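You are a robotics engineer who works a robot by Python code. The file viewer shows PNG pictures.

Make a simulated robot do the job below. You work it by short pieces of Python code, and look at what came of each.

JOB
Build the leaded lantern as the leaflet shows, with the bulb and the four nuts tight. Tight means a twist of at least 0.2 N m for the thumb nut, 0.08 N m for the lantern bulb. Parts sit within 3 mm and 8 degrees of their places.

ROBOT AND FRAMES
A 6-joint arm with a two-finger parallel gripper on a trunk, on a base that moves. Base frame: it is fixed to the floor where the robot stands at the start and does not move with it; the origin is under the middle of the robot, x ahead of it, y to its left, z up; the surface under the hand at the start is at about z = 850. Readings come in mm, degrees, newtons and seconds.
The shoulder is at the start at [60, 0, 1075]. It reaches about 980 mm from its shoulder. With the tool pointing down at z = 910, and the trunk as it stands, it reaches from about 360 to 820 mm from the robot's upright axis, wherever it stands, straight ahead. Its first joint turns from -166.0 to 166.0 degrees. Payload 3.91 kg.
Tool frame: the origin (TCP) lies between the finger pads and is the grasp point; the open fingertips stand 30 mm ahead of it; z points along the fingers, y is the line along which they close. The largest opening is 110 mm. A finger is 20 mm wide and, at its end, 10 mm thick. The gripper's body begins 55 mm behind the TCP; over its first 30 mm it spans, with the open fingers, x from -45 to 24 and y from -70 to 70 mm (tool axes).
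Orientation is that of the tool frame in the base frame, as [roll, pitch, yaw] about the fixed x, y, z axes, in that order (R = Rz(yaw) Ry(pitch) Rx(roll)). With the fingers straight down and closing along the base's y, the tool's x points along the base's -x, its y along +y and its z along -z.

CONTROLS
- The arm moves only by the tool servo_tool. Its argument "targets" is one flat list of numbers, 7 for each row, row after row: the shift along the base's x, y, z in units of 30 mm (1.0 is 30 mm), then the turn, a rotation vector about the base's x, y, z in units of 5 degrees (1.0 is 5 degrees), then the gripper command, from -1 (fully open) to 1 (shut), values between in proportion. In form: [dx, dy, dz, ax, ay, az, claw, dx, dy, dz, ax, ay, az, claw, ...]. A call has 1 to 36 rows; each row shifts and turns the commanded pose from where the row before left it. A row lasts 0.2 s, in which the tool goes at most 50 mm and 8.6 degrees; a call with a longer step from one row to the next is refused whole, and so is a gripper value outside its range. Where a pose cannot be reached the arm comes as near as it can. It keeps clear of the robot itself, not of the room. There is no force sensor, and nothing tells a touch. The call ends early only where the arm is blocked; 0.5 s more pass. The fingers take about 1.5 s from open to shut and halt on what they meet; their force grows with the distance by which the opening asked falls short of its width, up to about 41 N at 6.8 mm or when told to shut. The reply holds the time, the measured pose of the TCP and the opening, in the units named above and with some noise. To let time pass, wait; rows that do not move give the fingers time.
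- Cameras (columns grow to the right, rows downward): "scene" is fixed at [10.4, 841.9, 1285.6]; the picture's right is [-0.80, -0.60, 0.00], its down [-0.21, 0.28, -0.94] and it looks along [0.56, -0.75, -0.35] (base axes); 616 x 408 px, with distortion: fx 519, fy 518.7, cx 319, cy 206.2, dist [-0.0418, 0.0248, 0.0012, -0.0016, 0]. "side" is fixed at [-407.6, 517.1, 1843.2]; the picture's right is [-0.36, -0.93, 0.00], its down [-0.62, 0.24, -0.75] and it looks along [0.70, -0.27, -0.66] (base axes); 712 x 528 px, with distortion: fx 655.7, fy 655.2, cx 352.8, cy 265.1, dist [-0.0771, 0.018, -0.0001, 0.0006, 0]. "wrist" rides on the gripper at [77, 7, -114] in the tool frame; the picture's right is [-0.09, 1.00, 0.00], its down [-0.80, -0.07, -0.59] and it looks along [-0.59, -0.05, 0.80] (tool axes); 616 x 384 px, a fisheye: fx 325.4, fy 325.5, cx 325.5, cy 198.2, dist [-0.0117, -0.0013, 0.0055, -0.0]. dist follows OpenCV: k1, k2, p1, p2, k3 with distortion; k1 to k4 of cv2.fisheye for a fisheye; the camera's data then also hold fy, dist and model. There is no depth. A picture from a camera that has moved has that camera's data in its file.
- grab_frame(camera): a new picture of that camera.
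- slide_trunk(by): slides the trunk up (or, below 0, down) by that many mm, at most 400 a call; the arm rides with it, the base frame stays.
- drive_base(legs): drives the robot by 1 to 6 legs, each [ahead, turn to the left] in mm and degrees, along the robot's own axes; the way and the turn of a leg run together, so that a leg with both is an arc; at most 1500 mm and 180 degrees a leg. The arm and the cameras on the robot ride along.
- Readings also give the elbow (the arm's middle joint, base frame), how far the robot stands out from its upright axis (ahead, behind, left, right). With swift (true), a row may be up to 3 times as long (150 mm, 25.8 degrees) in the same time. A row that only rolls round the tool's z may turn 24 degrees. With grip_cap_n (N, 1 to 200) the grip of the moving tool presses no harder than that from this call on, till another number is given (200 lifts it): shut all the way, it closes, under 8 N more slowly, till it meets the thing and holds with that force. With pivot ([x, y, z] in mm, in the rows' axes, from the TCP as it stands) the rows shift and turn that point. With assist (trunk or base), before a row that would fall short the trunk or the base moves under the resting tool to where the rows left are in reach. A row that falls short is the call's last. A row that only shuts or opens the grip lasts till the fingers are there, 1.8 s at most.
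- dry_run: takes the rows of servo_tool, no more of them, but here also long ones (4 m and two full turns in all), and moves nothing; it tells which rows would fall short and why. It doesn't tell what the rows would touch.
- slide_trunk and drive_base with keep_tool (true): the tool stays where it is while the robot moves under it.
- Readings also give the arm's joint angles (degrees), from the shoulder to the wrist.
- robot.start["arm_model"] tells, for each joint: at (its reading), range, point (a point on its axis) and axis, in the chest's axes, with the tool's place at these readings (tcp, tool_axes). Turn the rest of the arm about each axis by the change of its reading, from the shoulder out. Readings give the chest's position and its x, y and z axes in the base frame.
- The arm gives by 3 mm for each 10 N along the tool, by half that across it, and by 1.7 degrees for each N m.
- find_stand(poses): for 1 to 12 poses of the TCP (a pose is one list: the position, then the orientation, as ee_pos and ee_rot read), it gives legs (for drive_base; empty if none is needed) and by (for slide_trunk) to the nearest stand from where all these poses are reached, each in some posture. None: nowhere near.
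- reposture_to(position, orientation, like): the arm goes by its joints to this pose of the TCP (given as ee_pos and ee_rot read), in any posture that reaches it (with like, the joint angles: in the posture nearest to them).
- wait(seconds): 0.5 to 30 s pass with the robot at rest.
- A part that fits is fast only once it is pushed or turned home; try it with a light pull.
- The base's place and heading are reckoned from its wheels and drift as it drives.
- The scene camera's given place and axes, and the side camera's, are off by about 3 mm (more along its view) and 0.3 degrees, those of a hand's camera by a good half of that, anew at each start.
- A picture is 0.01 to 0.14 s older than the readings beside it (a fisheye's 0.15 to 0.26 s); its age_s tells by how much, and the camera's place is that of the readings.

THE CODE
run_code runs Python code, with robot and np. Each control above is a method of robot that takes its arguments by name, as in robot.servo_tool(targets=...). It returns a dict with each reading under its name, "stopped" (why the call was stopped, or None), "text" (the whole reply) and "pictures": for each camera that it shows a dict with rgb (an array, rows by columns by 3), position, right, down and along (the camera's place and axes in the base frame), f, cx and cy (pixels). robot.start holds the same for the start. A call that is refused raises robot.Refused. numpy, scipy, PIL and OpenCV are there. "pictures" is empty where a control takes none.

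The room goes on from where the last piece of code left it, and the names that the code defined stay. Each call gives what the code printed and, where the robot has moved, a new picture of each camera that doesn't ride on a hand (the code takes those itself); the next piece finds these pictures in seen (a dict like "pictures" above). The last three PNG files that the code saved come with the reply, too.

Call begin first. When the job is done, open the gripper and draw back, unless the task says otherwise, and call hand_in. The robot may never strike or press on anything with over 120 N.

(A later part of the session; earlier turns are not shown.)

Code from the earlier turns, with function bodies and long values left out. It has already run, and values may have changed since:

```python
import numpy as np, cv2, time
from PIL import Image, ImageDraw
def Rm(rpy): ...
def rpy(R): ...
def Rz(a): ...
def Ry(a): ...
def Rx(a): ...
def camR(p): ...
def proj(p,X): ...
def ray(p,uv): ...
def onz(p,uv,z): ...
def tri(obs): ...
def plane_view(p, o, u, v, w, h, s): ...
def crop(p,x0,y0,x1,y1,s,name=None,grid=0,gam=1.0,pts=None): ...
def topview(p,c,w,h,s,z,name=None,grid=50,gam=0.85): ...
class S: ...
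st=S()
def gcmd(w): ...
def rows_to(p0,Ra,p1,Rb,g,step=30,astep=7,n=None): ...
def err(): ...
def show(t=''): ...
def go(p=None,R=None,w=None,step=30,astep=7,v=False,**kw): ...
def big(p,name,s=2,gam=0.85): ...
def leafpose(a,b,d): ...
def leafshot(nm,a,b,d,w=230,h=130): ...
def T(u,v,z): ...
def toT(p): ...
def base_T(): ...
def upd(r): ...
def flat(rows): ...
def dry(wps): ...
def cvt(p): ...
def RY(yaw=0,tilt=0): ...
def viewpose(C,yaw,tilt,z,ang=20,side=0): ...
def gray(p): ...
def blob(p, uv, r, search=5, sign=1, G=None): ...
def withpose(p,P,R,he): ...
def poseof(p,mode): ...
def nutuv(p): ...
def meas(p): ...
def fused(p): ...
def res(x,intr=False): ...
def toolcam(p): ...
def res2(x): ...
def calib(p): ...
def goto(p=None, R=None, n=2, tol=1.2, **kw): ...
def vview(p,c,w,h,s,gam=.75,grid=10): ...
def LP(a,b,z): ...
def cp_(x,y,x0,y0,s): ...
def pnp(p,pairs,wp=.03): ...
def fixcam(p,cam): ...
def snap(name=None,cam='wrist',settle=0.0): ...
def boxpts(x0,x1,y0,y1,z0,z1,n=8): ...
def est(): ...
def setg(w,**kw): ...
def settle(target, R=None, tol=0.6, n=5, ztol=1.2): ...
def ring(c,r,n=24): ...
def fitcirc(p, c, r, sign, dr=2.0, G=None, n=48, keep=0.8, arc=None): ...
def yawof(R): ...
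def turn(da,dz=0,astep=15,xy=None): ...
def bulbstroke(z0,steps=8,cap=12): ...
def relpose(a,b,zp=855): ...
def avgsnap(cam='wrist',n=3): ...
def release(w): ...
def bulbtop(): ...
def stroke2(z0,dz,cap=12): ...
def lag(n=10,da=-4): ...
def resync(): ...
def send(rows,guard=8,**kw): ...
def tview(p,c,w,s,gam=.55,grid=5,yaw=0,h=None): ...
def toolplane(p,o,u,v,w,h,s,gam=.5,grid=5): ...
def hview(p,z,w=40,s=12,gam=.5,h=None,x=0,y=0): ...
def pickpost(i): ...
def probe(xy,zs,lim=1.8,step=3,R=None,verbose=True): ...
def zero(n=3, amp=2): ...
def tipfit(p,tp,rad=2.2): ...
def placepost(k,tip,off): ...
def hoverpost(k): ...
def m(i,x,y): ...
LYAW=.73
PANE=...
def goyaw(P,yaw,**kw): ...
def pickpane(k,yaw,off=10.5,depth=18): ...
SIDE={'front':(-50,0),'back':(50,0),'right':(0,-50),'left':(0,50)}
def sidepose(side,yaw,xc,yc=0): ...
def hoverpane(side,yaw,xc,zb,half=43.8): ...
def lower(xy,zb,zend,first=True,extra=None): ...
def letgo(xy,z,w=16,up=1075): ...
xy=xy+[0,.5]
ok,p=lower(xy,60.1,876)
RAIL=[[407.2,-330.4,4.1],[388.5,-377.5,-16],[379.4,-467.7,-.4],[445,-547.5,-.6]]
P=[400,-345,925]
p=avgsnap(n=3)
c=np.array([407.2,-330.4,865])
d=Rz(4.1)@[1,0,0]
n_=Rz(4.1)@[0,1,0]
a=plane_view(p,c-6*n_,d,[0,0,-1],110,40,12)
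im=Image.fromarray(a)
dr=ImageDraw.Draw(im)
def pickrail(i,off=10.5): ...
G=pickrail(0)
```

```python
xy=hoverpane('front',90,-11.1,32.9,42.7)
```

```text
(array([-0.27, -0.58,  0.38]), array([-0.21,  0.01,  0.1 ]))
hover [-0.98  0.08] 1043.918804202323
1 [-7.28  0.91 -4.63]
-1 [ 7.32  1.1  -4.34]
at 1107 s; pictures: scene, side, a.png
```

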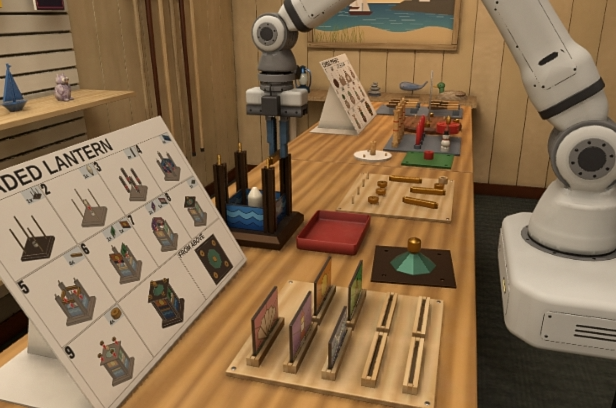

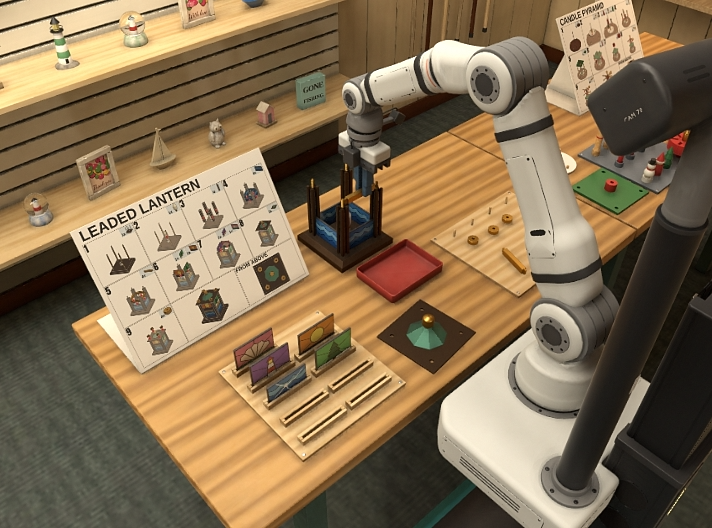

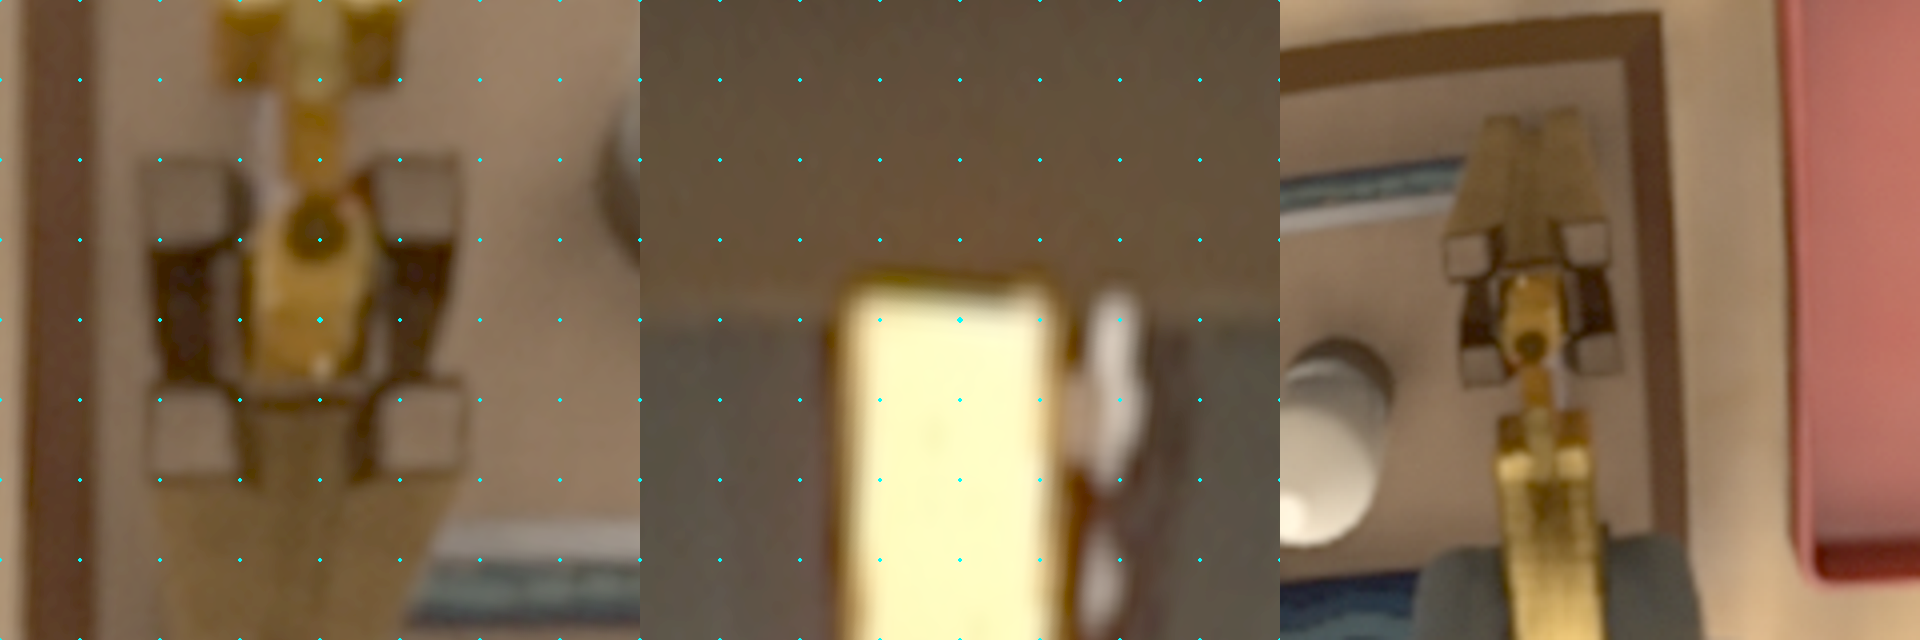

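```python
xy=xy+[-.4,0]
ok,p=lower(xy,32.9,924.6)
if ok and abs(p['P'][2]-32.9-924.6)<1.8:
    p=letgo(xy,p['P'][2]-.5,w=24);crop(p,200,0,460,240,3,'b.png',0,.6)
    go([560,-330,1075],RY(0),step=40);G=pickrail(1);print(G[4:])
```

```text
1040.4 [0.9  0.41 1.1 ] [-0.22 -0.03  0.1 ] 10.9
1037.9 [ 0.38  0.22 -0.36] [-0.23  0.02  0.06] 10.9
1035.4 [-0.92 -0.13  0.35] [-0.22 -0.01  0.14] 10.9
1032.4 [ 0.44 -0.9   0.01] [-0.21 -0.03  0.11] 10.9
1028.4 [ 0.29 -0.63 -0.63] [-0.18  0.04  0.13] 10.9
1024.4 [ 0.31 -0.55  0.26] [-0.28  0.01  0.08] 10.9
959.0 [1.38 0.36 1.07] [-0.12  0.01  0.11] 10.9
957.0 [0.09 0.35 2.47] [ 0.02 -0.15  0.19] 10.9
bottom at 926.5721750831345
at 1125 s; pictures: scene, side
```

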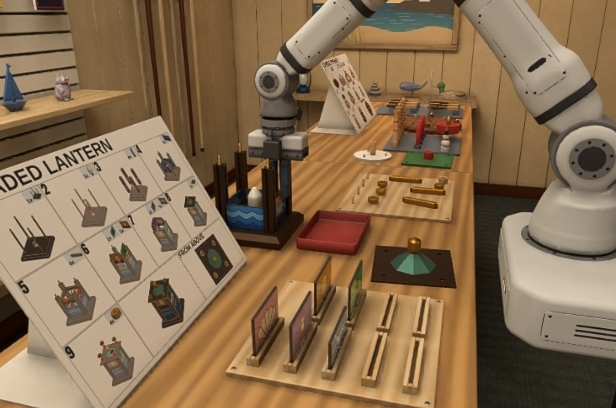

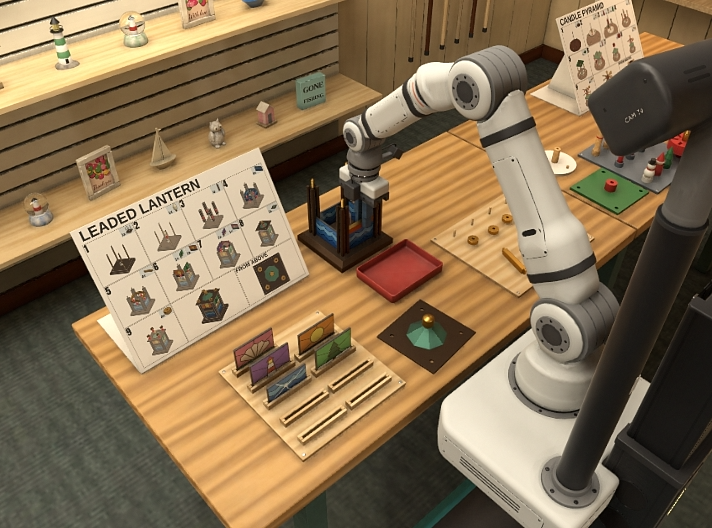

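```python
ok,p=probe(xy,[955,960,956],lim=9)
p=letgo(xy,958.8,w=24);crop(p,200,0,460,240,3,'b.png',0,.6)
go([560,-200,1075],RY(0),step=40)
def frontview(name='a.png',z=960):
    go([560,-144,1075],RY(0,40),w=110,grip_cap_n=200);go([560,-144,z],step=20);p=avgsnap(n=3);go([560,-144,1075],step=30);go(R=RY(0))
    c=LP(-52,0,940);a=plane_view(p,c,Rz(LYAW)@[0,-1,0],[0,0,-1],140,150,7);im=Image.fromarray((255*(a/255.)**.7).astype(np.uint8));dr=ImageDraw.Draw(im)
    for z in range(870,1015,5):
        Y=(940-z)*7+525
        if z%10==0: dr.text((2,Y-5),str(z),fill=(0,255,255))
        for x in range(-60,61,10): dr.ellipse([x*7+489,Y-1,x*7+491,Y+1],fill=(0,255,255))
    im.save(name);return p
print(dry([((560,-144,1075),RY(0,40)),((560,-144,960),RY(0,40))]))
```

```text
955 [0.51 0.37 4.42] [ 0.02 -0.18  0.18] 10.9
960 [ 0.78  0.21 -0.09] [-0.21 -0.09  0.16] 10.9
956 [0.73 0.58 3.92] [ 0.03 -0.1   0.16] 10.9
would fall short: row 3 (row 3: the arm can't take that pose from this posture; short by 102.0 mm and 0.0 degrees; another posture of the arm reaches the last pose; with assist the robot looks for a place from which the rows are in reach)
at 1137 s; pictures: scene, side, b.png
```

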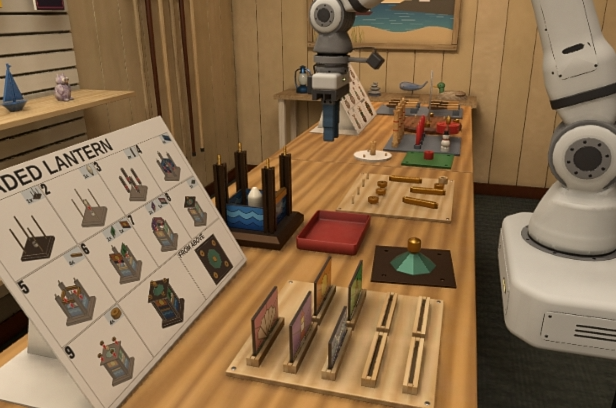

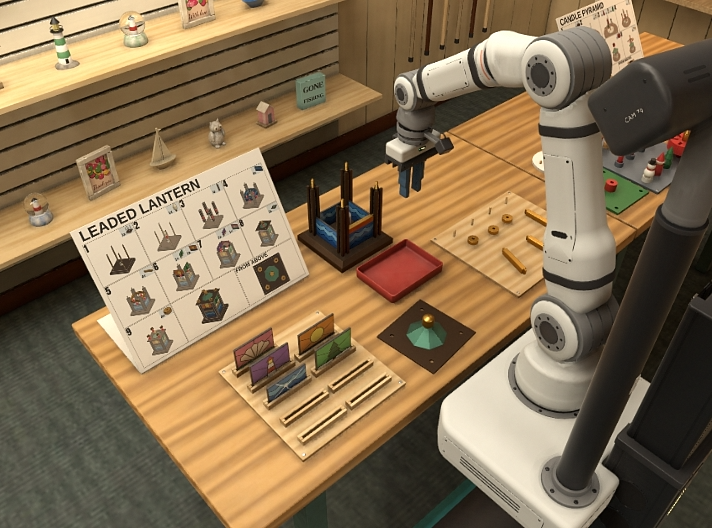

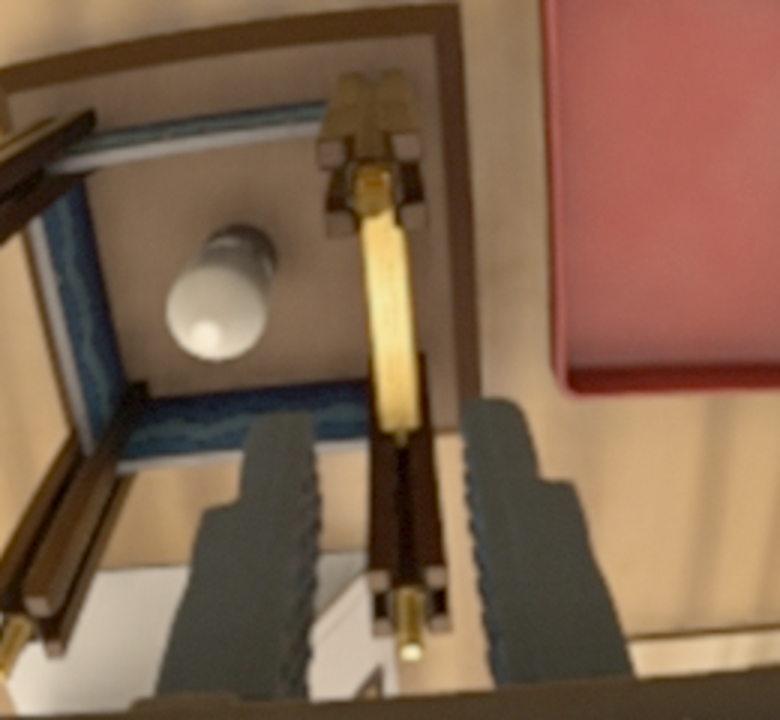

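```python
def faceview(p,side,d=52,gam=.7,s=7):
    n=Rz(LYAW)@np.r_[np.array(SIDE[side])/50,0];c=LP(0,0,945)+n*d
    a=plane_view(p,c,np.cross([0,0,1],n),[0,0,-1],140,160,s);im=Image.fromarray((255*(a/255.)**gam).astype(np.uint8));dr=ImageDraw.Draw(im)
    for z in range(870,1025,5):
        Y=(945-z)*s+80*s
        if z%10==0: dr.text((2,Y-5),str(z),fill=(0,255,255))
        for x in range(-60,61,20): dr.ellipse([(x+70)*s-1,Y-1,(x+70)*s+1,Y+1],fill=(0,255,255))
    return im
print(dry([((600,-144,1075),RY(0,22)),((600,-144,965),RY(0,22))]))
go([600,-149,1075],RY(0,22),w=110,grip_cap_n=200);go([600,-149,965],step=20);p=avgsnap(n=3);show();go([590,-149,1075],step=30);go(R=RY(0))
faceview(p,'front').save('a.png')
```

```text
every row is in reach
 p [ 599.72 -148.42  963.3 ] e [-0.28  0.58 -1.7 ] a [-0.09 -0.2  -0.04] w 110.0 q [  4  20   0 125   6  13  -8] t 1141.1
at 1143 s; pictures: scene, side, a.png
```

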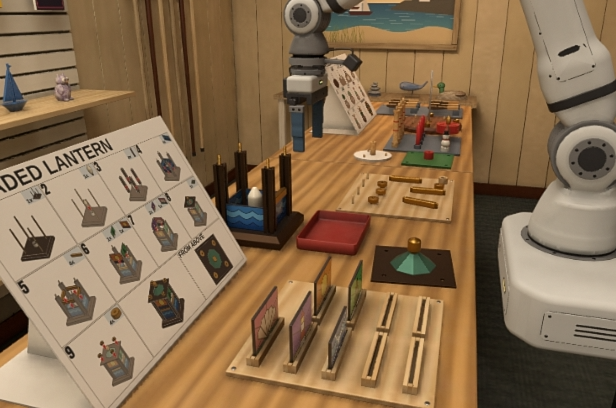

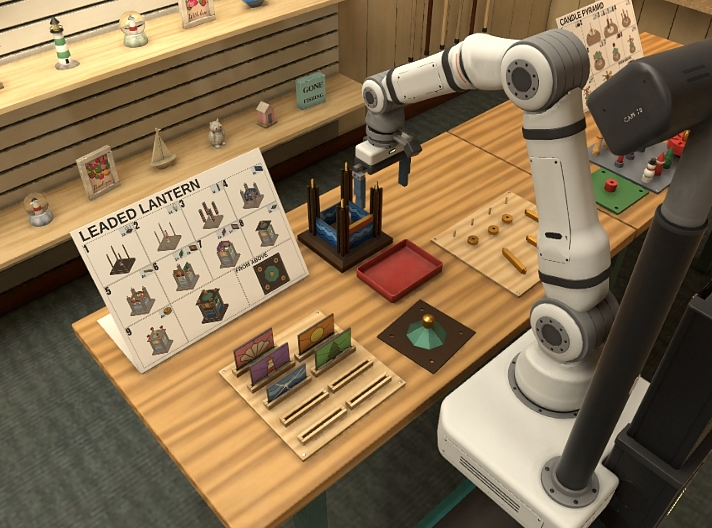

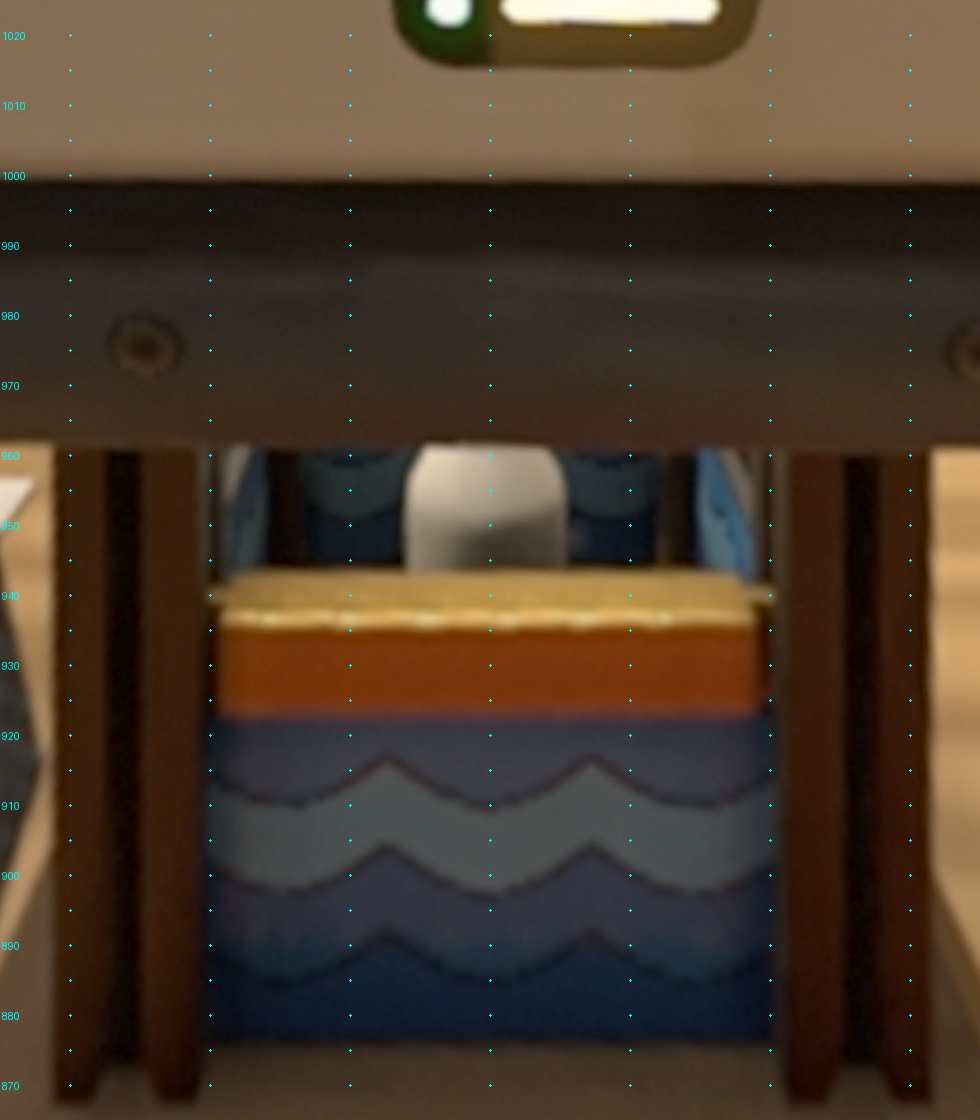

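```python
go([520,-330,1075],RY(0),step=40);G=pickrail(1);print(G[4:])
```

```text
grip [ 378.79 -374.77  889.76] 11.0
lift [ 0.13  0.27 -0.34] 11.0
(np.float64(18.155894838154154), np.float64(31.955894838154222))
at 1166 s; pictures: scene, side, a.png
```

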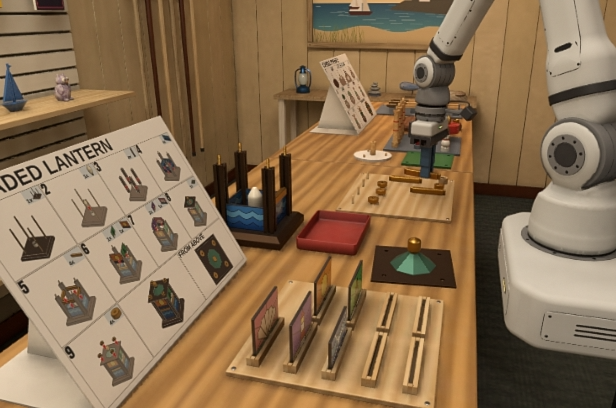

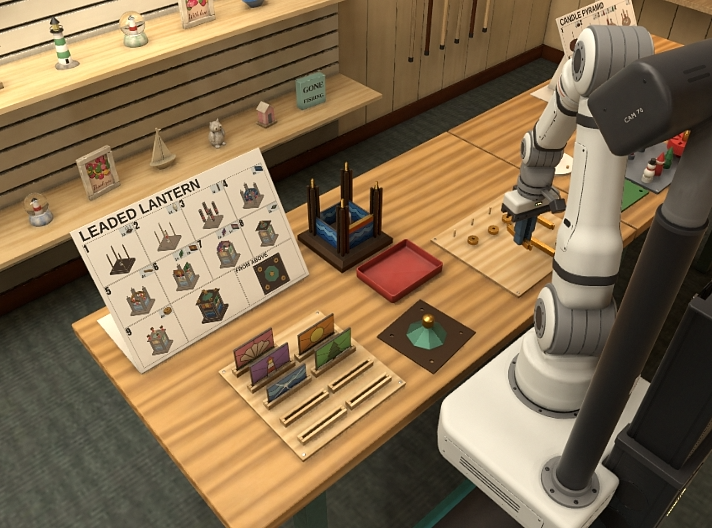

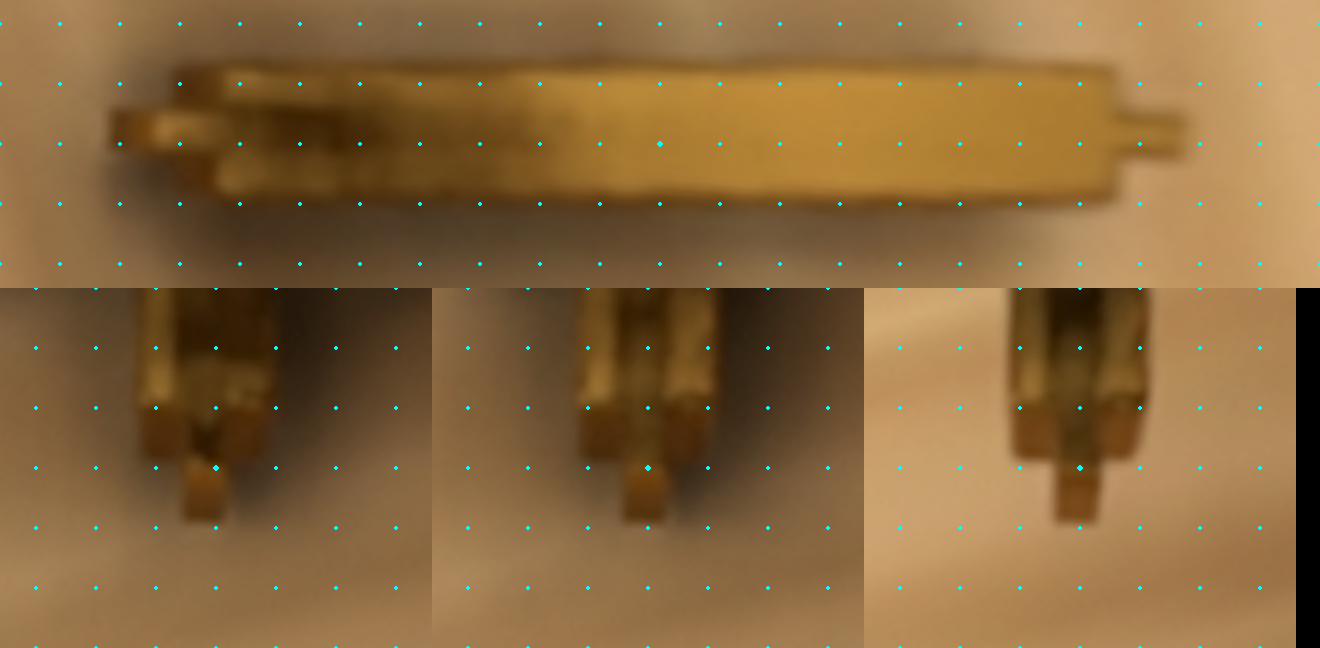

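```python
def placerail(side,yaw,xc,zb,dxy=(0,0)):
    xy=hoverpane(side,yaw,xc,zb,42.7)+dxy;Image.open('a.png').save('c.png')
    ok,p=lower(xy,zb,926)
    if ok and abs(p['P'][2]-zb-926.2)<1.6:
        p=letgo(xy,p['P'][2]-.5,w=24);crop(p,200,0,460,240,3,'b.png',0,.6);return True
    return False
if placerail('back',90,-10.2,32.0,(-.1,.4)):
    go([560,-330,1075],RY(0),step=40);G=pickrail(2);print(G[4:])
```

```text
(array([ 0.23,  0.51, -0.04]), array([ 0.07, -0.16, -0.1 ]))
hover [ 0.42 -0.55] 1042.454198526264
1 [-6.78 -0.45 -3.92]
-1 [ 7.82 -0.6  -4.02]
1039.5 [ 0.39 -1.12  0.36] [ 0.08 -0.13 -0.06] 11.0
1037.0 [0.74 0.23 0.32] [ 0.1  -0.17 -0.07] 11.0
1034.5 [ 0.27 -0.21 -0.44] [ 0.07 -0.18 -0.07] 11.0
1031.5 [-0.6  -1.2  -0.54] [ 0.07 -0.17 -0.08] 11.0
1027.5 [-0.24 -0.5  -0.45] [ 0.06 -0.2  -0.09] 11.0
1023.5 [-0.66 -1.33 -1.13] [ 0.09 -0.15 -0.11] 11.0
959.5 [ 0.13 -0.65  0.55] [ 0.06 -0.16 -0.07] 11.0
957.5 [ 0.4  -0.35  0.28] [ 0.02 -0.3  -0.14] 11.0
955.5 [0.15 0.26 2.81] [ 0.14 -0.37 -0.09] 11.0
bottom at 926.3138934358652
grip [ 369.15 -467.64  890.69] 10.8
lift [-1.28  0.95  0.55] 10.8
(np.float64(19.092813814825604), np.float64(32.89281381482567))
at 1225 s; pictures: scene, side, c.png, b.png, a.png
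```

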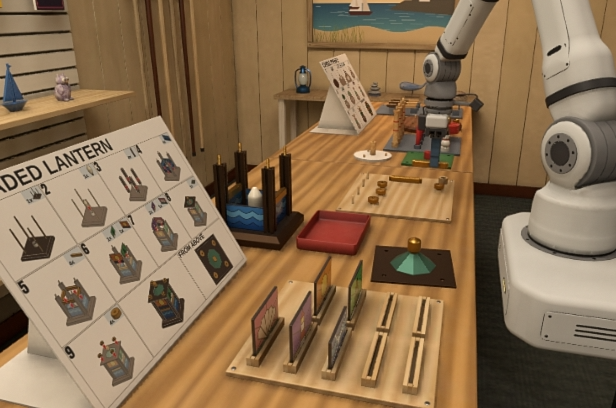

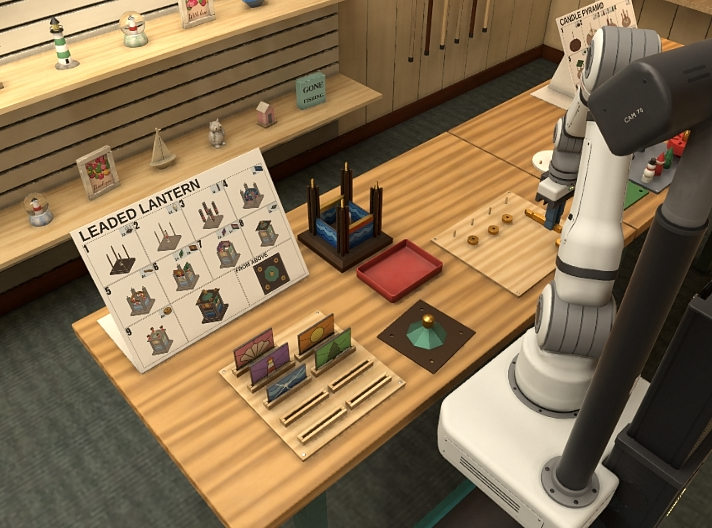

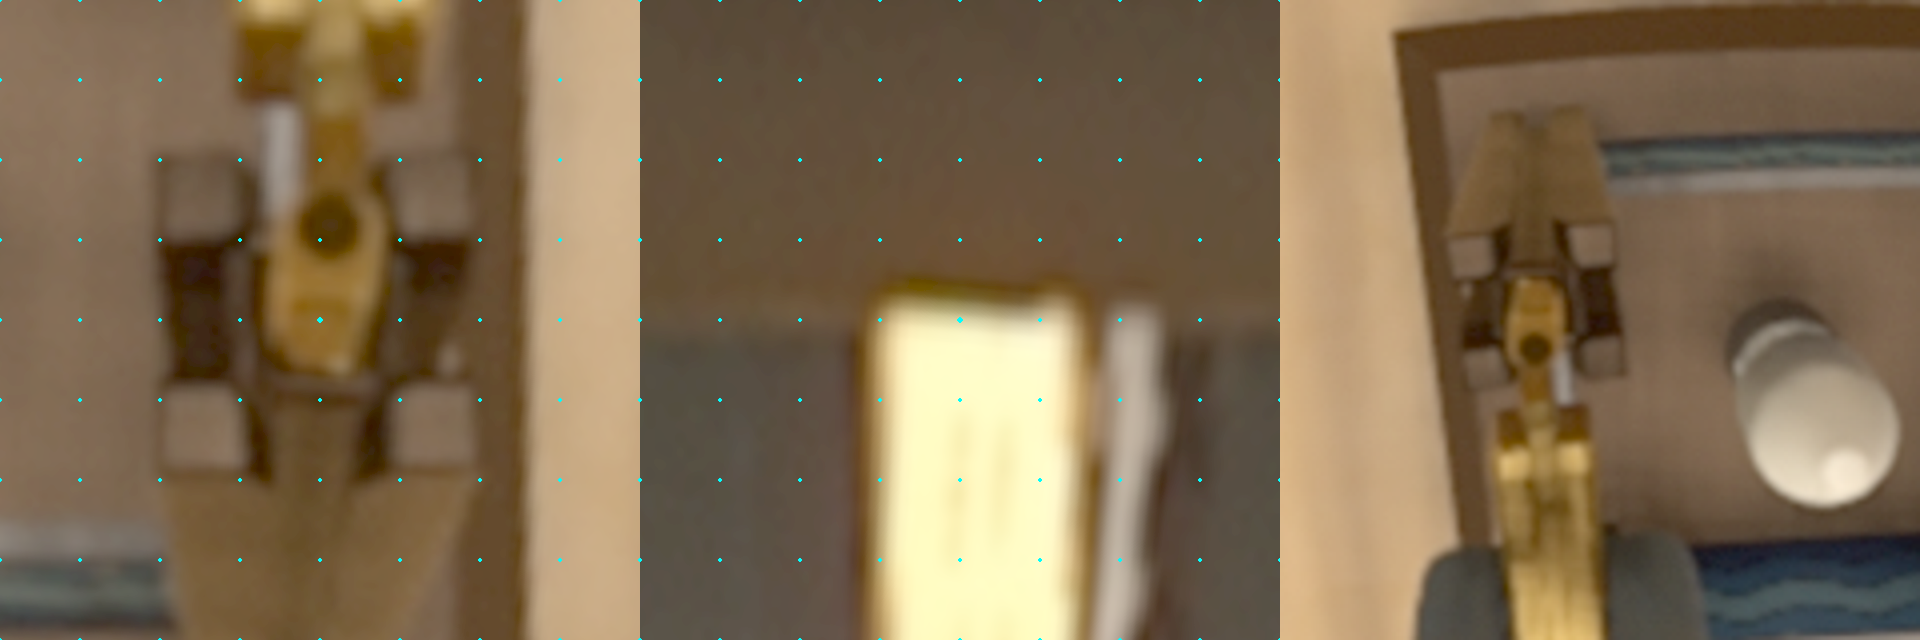

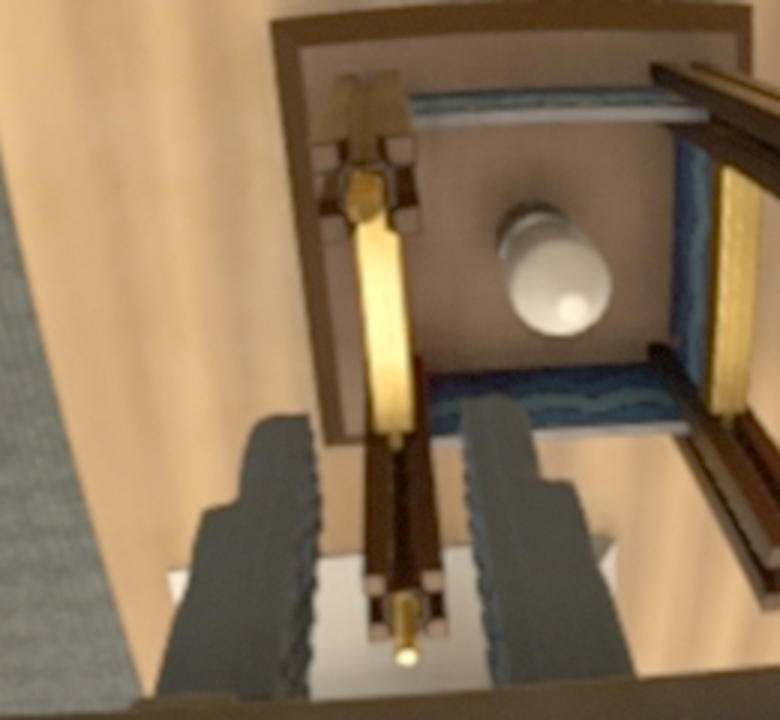

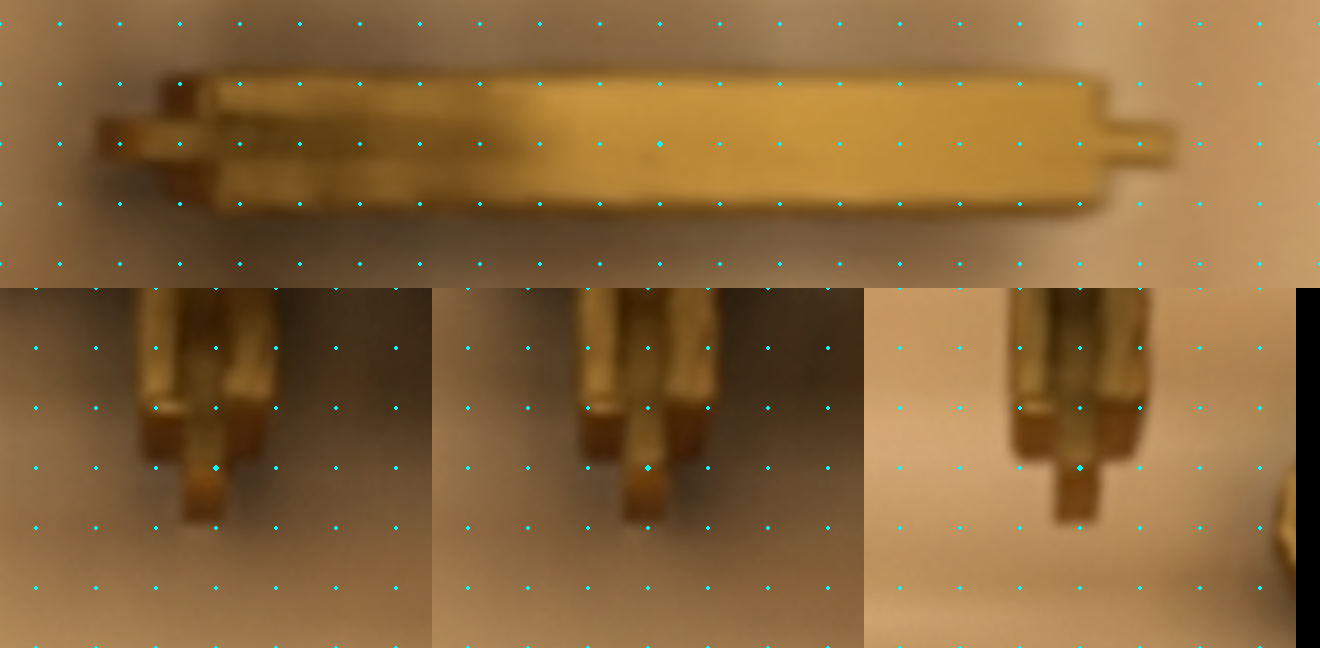

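```python
if placerail('right',0,-10.2,32.9):
    go([560,-330,1075],RY(0),step=40);G=pickrail(3);print(G[4:])
```

```text
(array([ 1.3 , -0.69, -1.16]), array([ 0.24,  0.09, -0.22]))
hover [0.44 0.17] 1042.8885240795812
1 [-7.8  -0.23 -3.43]
-1 [ 6.8   0.36 -3.59]
1040.4 [ 1.02  0.35 -0.53] [-0.25 -0.09  0.33] 10.8
1037.9 [ 0.13 -0.44 -0.68] [-0.28 -0.08  0.35] 10.8
1035.4 [-0.02 -0.46 -0.81] [-0.31 -0.03  0.31] 10.8
1032.4 [ 0.11 -0.23 -0.59] [-0.36 -0.07  0.39] 10.8
1028.4 [1.24 0.13 0.58] [-0.27  0.05  0.31] 10.8
1024.4 [ 0.25  0.75 -1.12] [-0.31  0.06  0.32] 10.8
960.4 [ 0.43 -0.07 -0.96] [-0.31  0.04  0.32] 10.8
958.4 [ 0.28 -0.1   1.19] [-0.3   0.04  0.25] 10.8
956.4 [ 0.29 -0.11  3.15] [-0.3   0.02  0.25] 10.8
bottom at 926.6489584071436
grip [ 435.21 -547.41  890.78] 11.2
lift [-0.36 -1.08  0.03] 11.2
(np.float64(19.183502262587695), np.float64(32.98350226258776))
at 1279 s; pictures: scene, side, c.png, b.png, a.png
```

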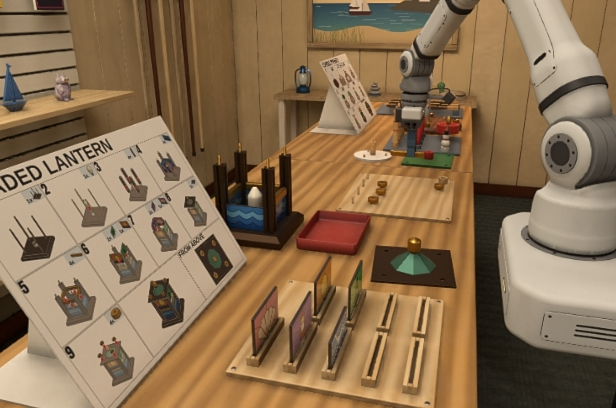

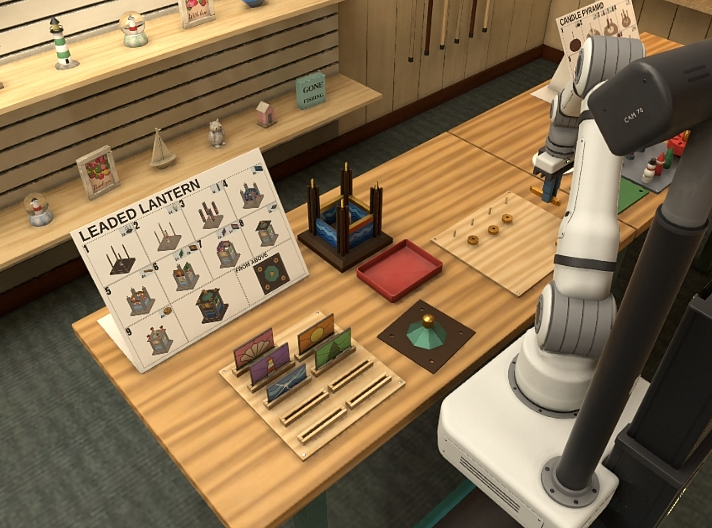

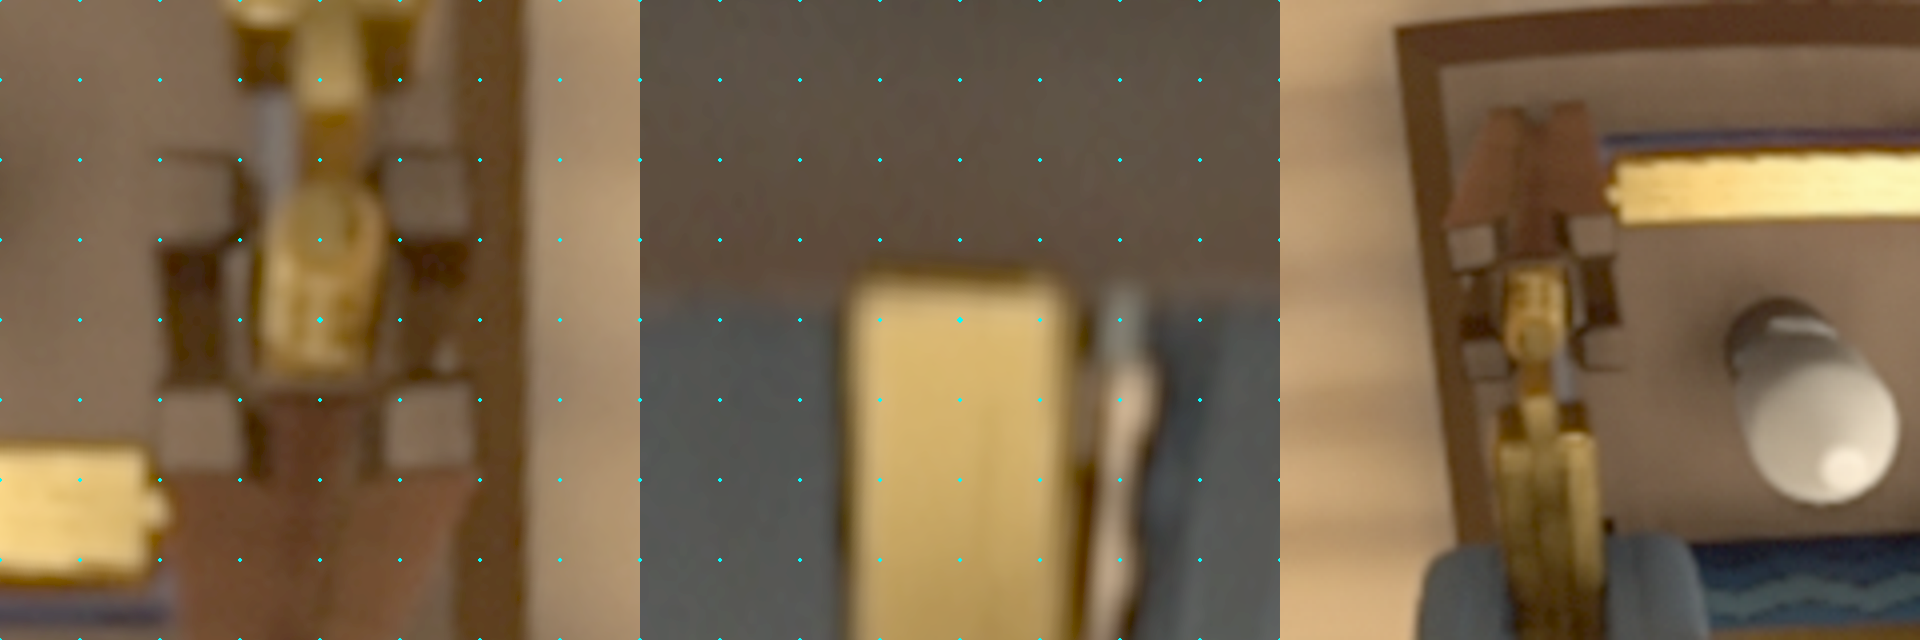

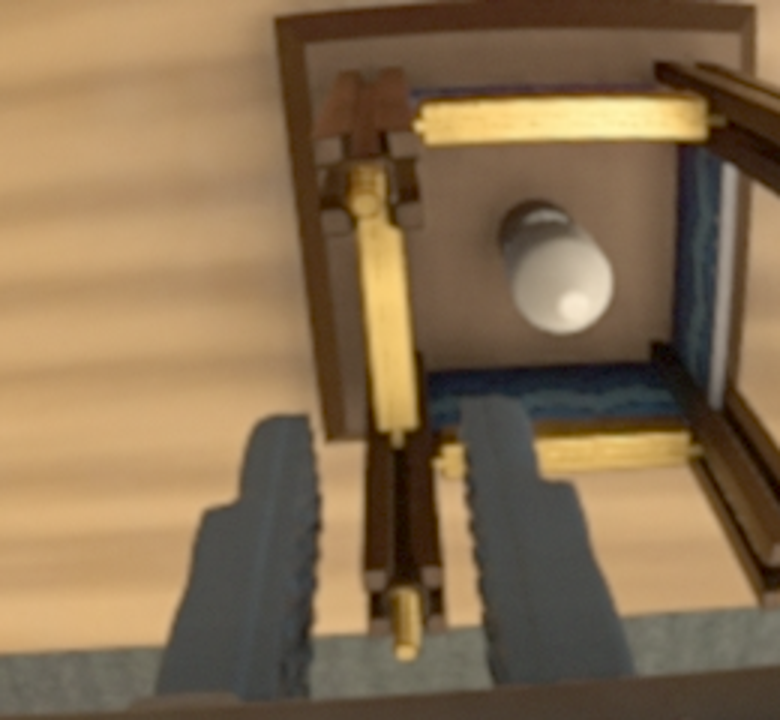

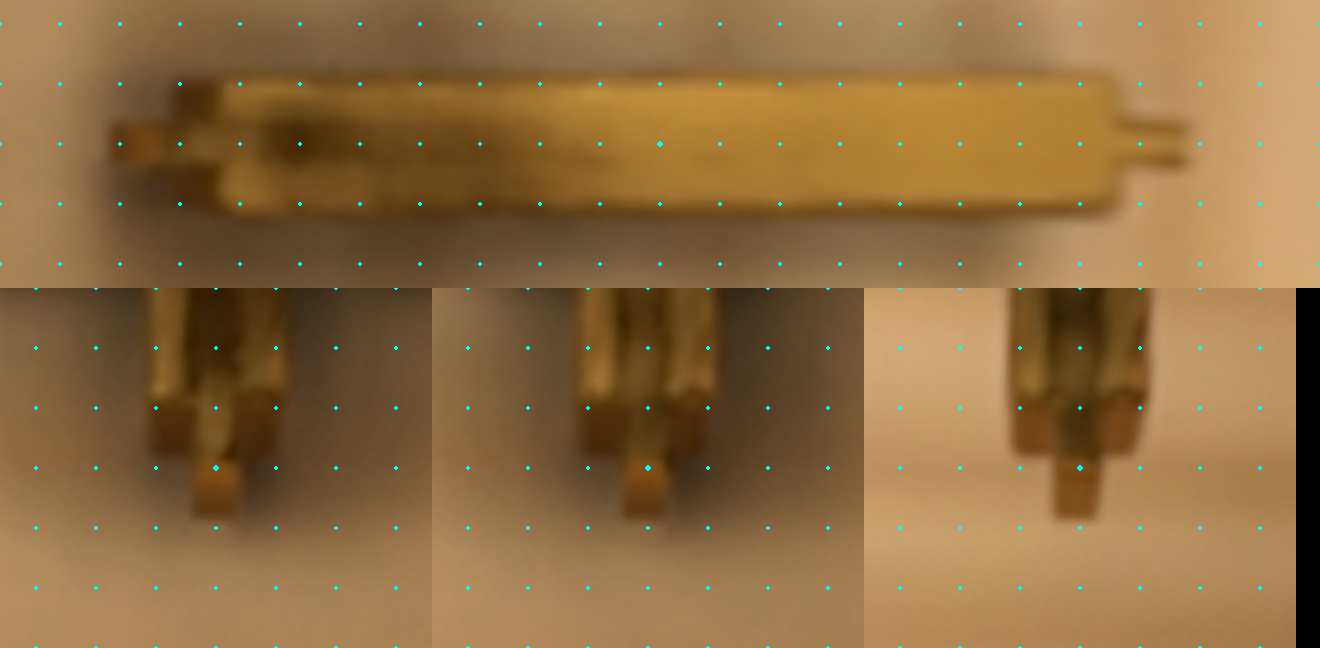

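```python
if placerail('left',0,-10.5,33.0):
    go([560,0,1075],RY(0),step=40)
    PANE['tree']=[437.0,115.6,922.5];G=pickpane('tree',-90,depth=22);print(G[4:])
```

```text
(array([ 0.36, -0.42, -0.25]), array([-0.22,  0.14,  0.27]))
hover [ 0.51 -0.94] 1044.375357284941
1 [-7.72 -1.24 -4.95]
-1 [ 6.88 -0.86 -4.75]
1040.5 [-0.14  0.58 -0.57] [-0.24  0.12  0.27] 11.2
1038.0 [0.35 0.12 0.  ] [-0.23  0.09  0.31] 11.2
1035.5 [-0.89  0.74 -0.22] [-0.19  0.12  0.25] 11.2
1032.5 [ 1.35  0.54 -0.75] [-0.22  0.17  0.27] 11.2
1028.5 [ 0.92  0.71 -1.03] [-0.23  0.13  0.27] 11.2
1024.5 [ 0.61 -0.28 -0.16] [-0.2  -0.12  0.02] 11.2
960.5 [-0.43 -0.22 -0.61] [-0.21 -0.11  0.01] 11.2
958.5 [-0.71 -0.28  0.09] [-0.25 -0.11 -0.01] 11.2
956.5 [ 0.4  -0.09  2.42] [-0.24 -0.09  0.03] 11.2
bottom at 925.9244892458387
grip [437.09 125.6  931.27] 3.2
lift [ 0.1  -0.62 -0.13] 3.2
(np.float64(8.768146038280406), np.float64(64.70000000000005))
at 1332 s; pictures: scene, side, c.png, b.png, a.png
```

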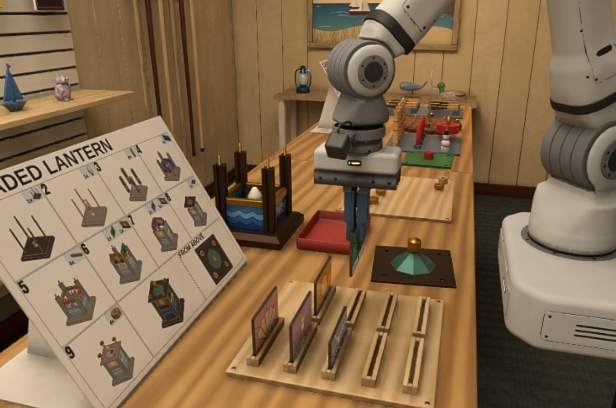

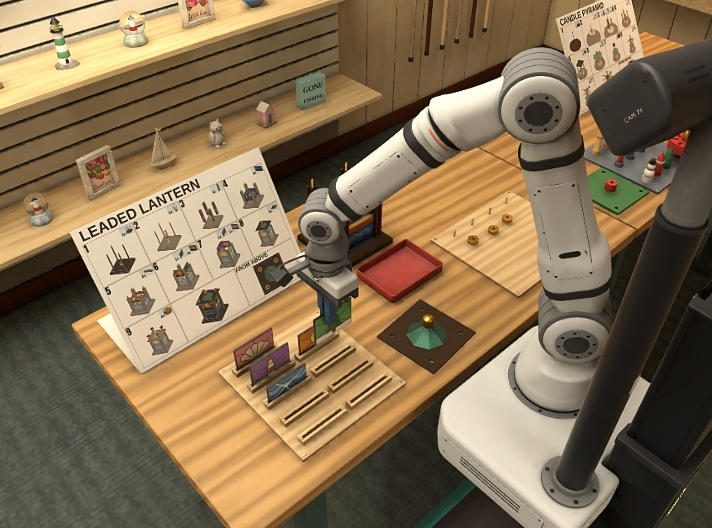

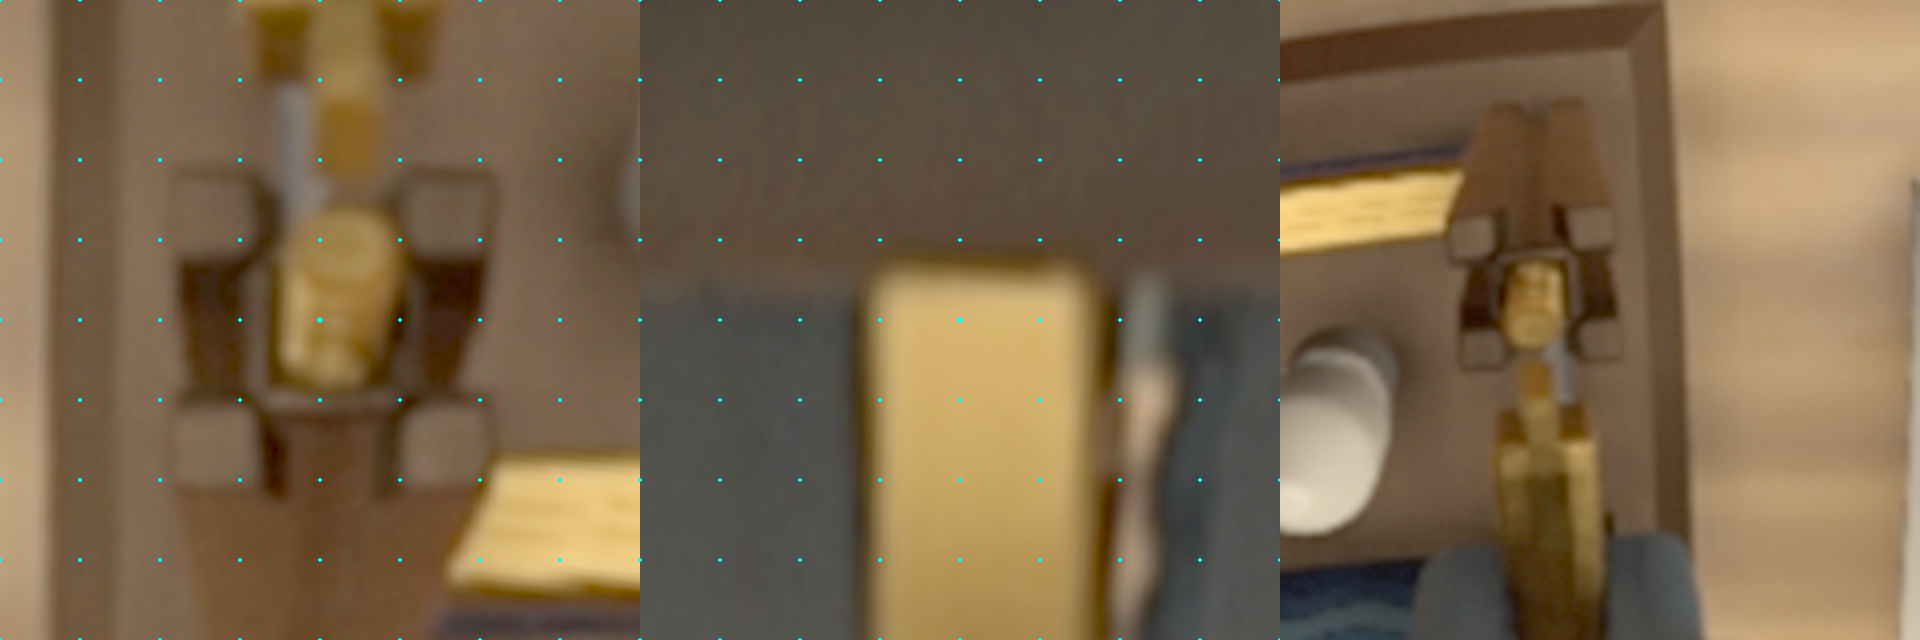

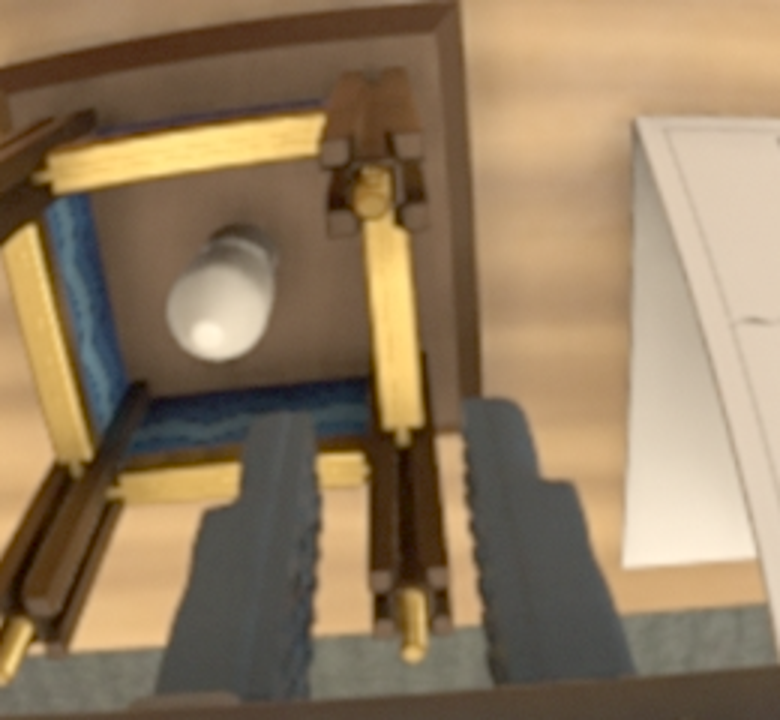

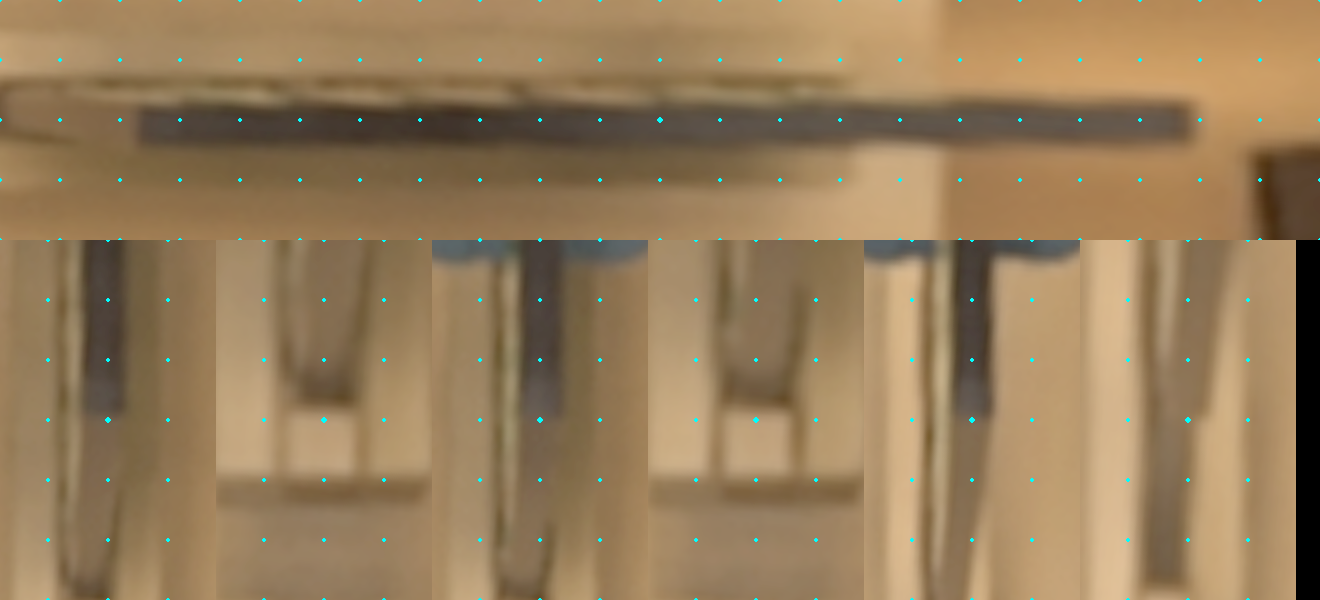

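```python
def placeupper(side,yaw,xc,zb,dxy=(0,0)):
    xy=hoverpane(side,yaw,xc,zb)+dxy;Image.open('a.png').save('c.png')
    ok,p=lower(xy,zb,939.7)
    if ok and abs(p['P'][2]-zb-939.7)<1.8:
        p=letgo(xy,p['P'][2]-.5,w=18);crop(p,200,0,460,240,3,'b.png',0,.6);return True
    return False
if placeupper('right',0,-10.8,73.5,(.1,.1)):
    go([560,0,1090],RY(0),step=40)
    PANE['sun']=[486.8,116.4,922.5];G=pickpane('sun',90,depth=22);print(G[4:])
```

```text
(array([-0.01,  1.34,  0.23]), array([ 0.19, -0.3 , -0.03]))
hover [0.41 0.26] 1084.94379660572
1 [-6.32  0.36 -5.07]
-1 [ 6.08  0.34 -4.73]
1081.0 [ 0.53  0.28 -0.09] [ 0.13  0.2  -0.05] 3.2
1078.5 [-0.08 -0.06  0.13] [ 0.17  0.17 -0.01] 3.2
1076.0 [ 0.44 -0.5  -0.38] [0.13 0.19 0.02] 3.2
1073.0 [-0.81 -0.52 -0.49] [ 0.14  0.2  -0.03] 3.2
1069.0 [0.07 0.2  0.07] [ 0.16  0.18 -0.02] 3.2
1065.0 [-0.09 -0.17  0.03] [0.14 0.24 0.05] 3.2
1014.7 [0.25 0.12 0.23] [ 0.06  0.17 -0.03] 3.2
1012.7 [ 0.19 -0.13  0.24] [ 0.08  0.08 -0.04] 3.2
1010.7 [-0.68  0.18  2.65] [ 0.08 -0.   -0.05] 3.2
bottom at 939.8480196979268
grip [487.9  106.92 931.77] 2.9
lift [ 0.9   0.71 -0.18] 2.9
(np.float64(9.272325879668529), np.float64(64.70000000000005))
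at 1385 s; pictures: scene, side, c.png, b.png, a.png
```

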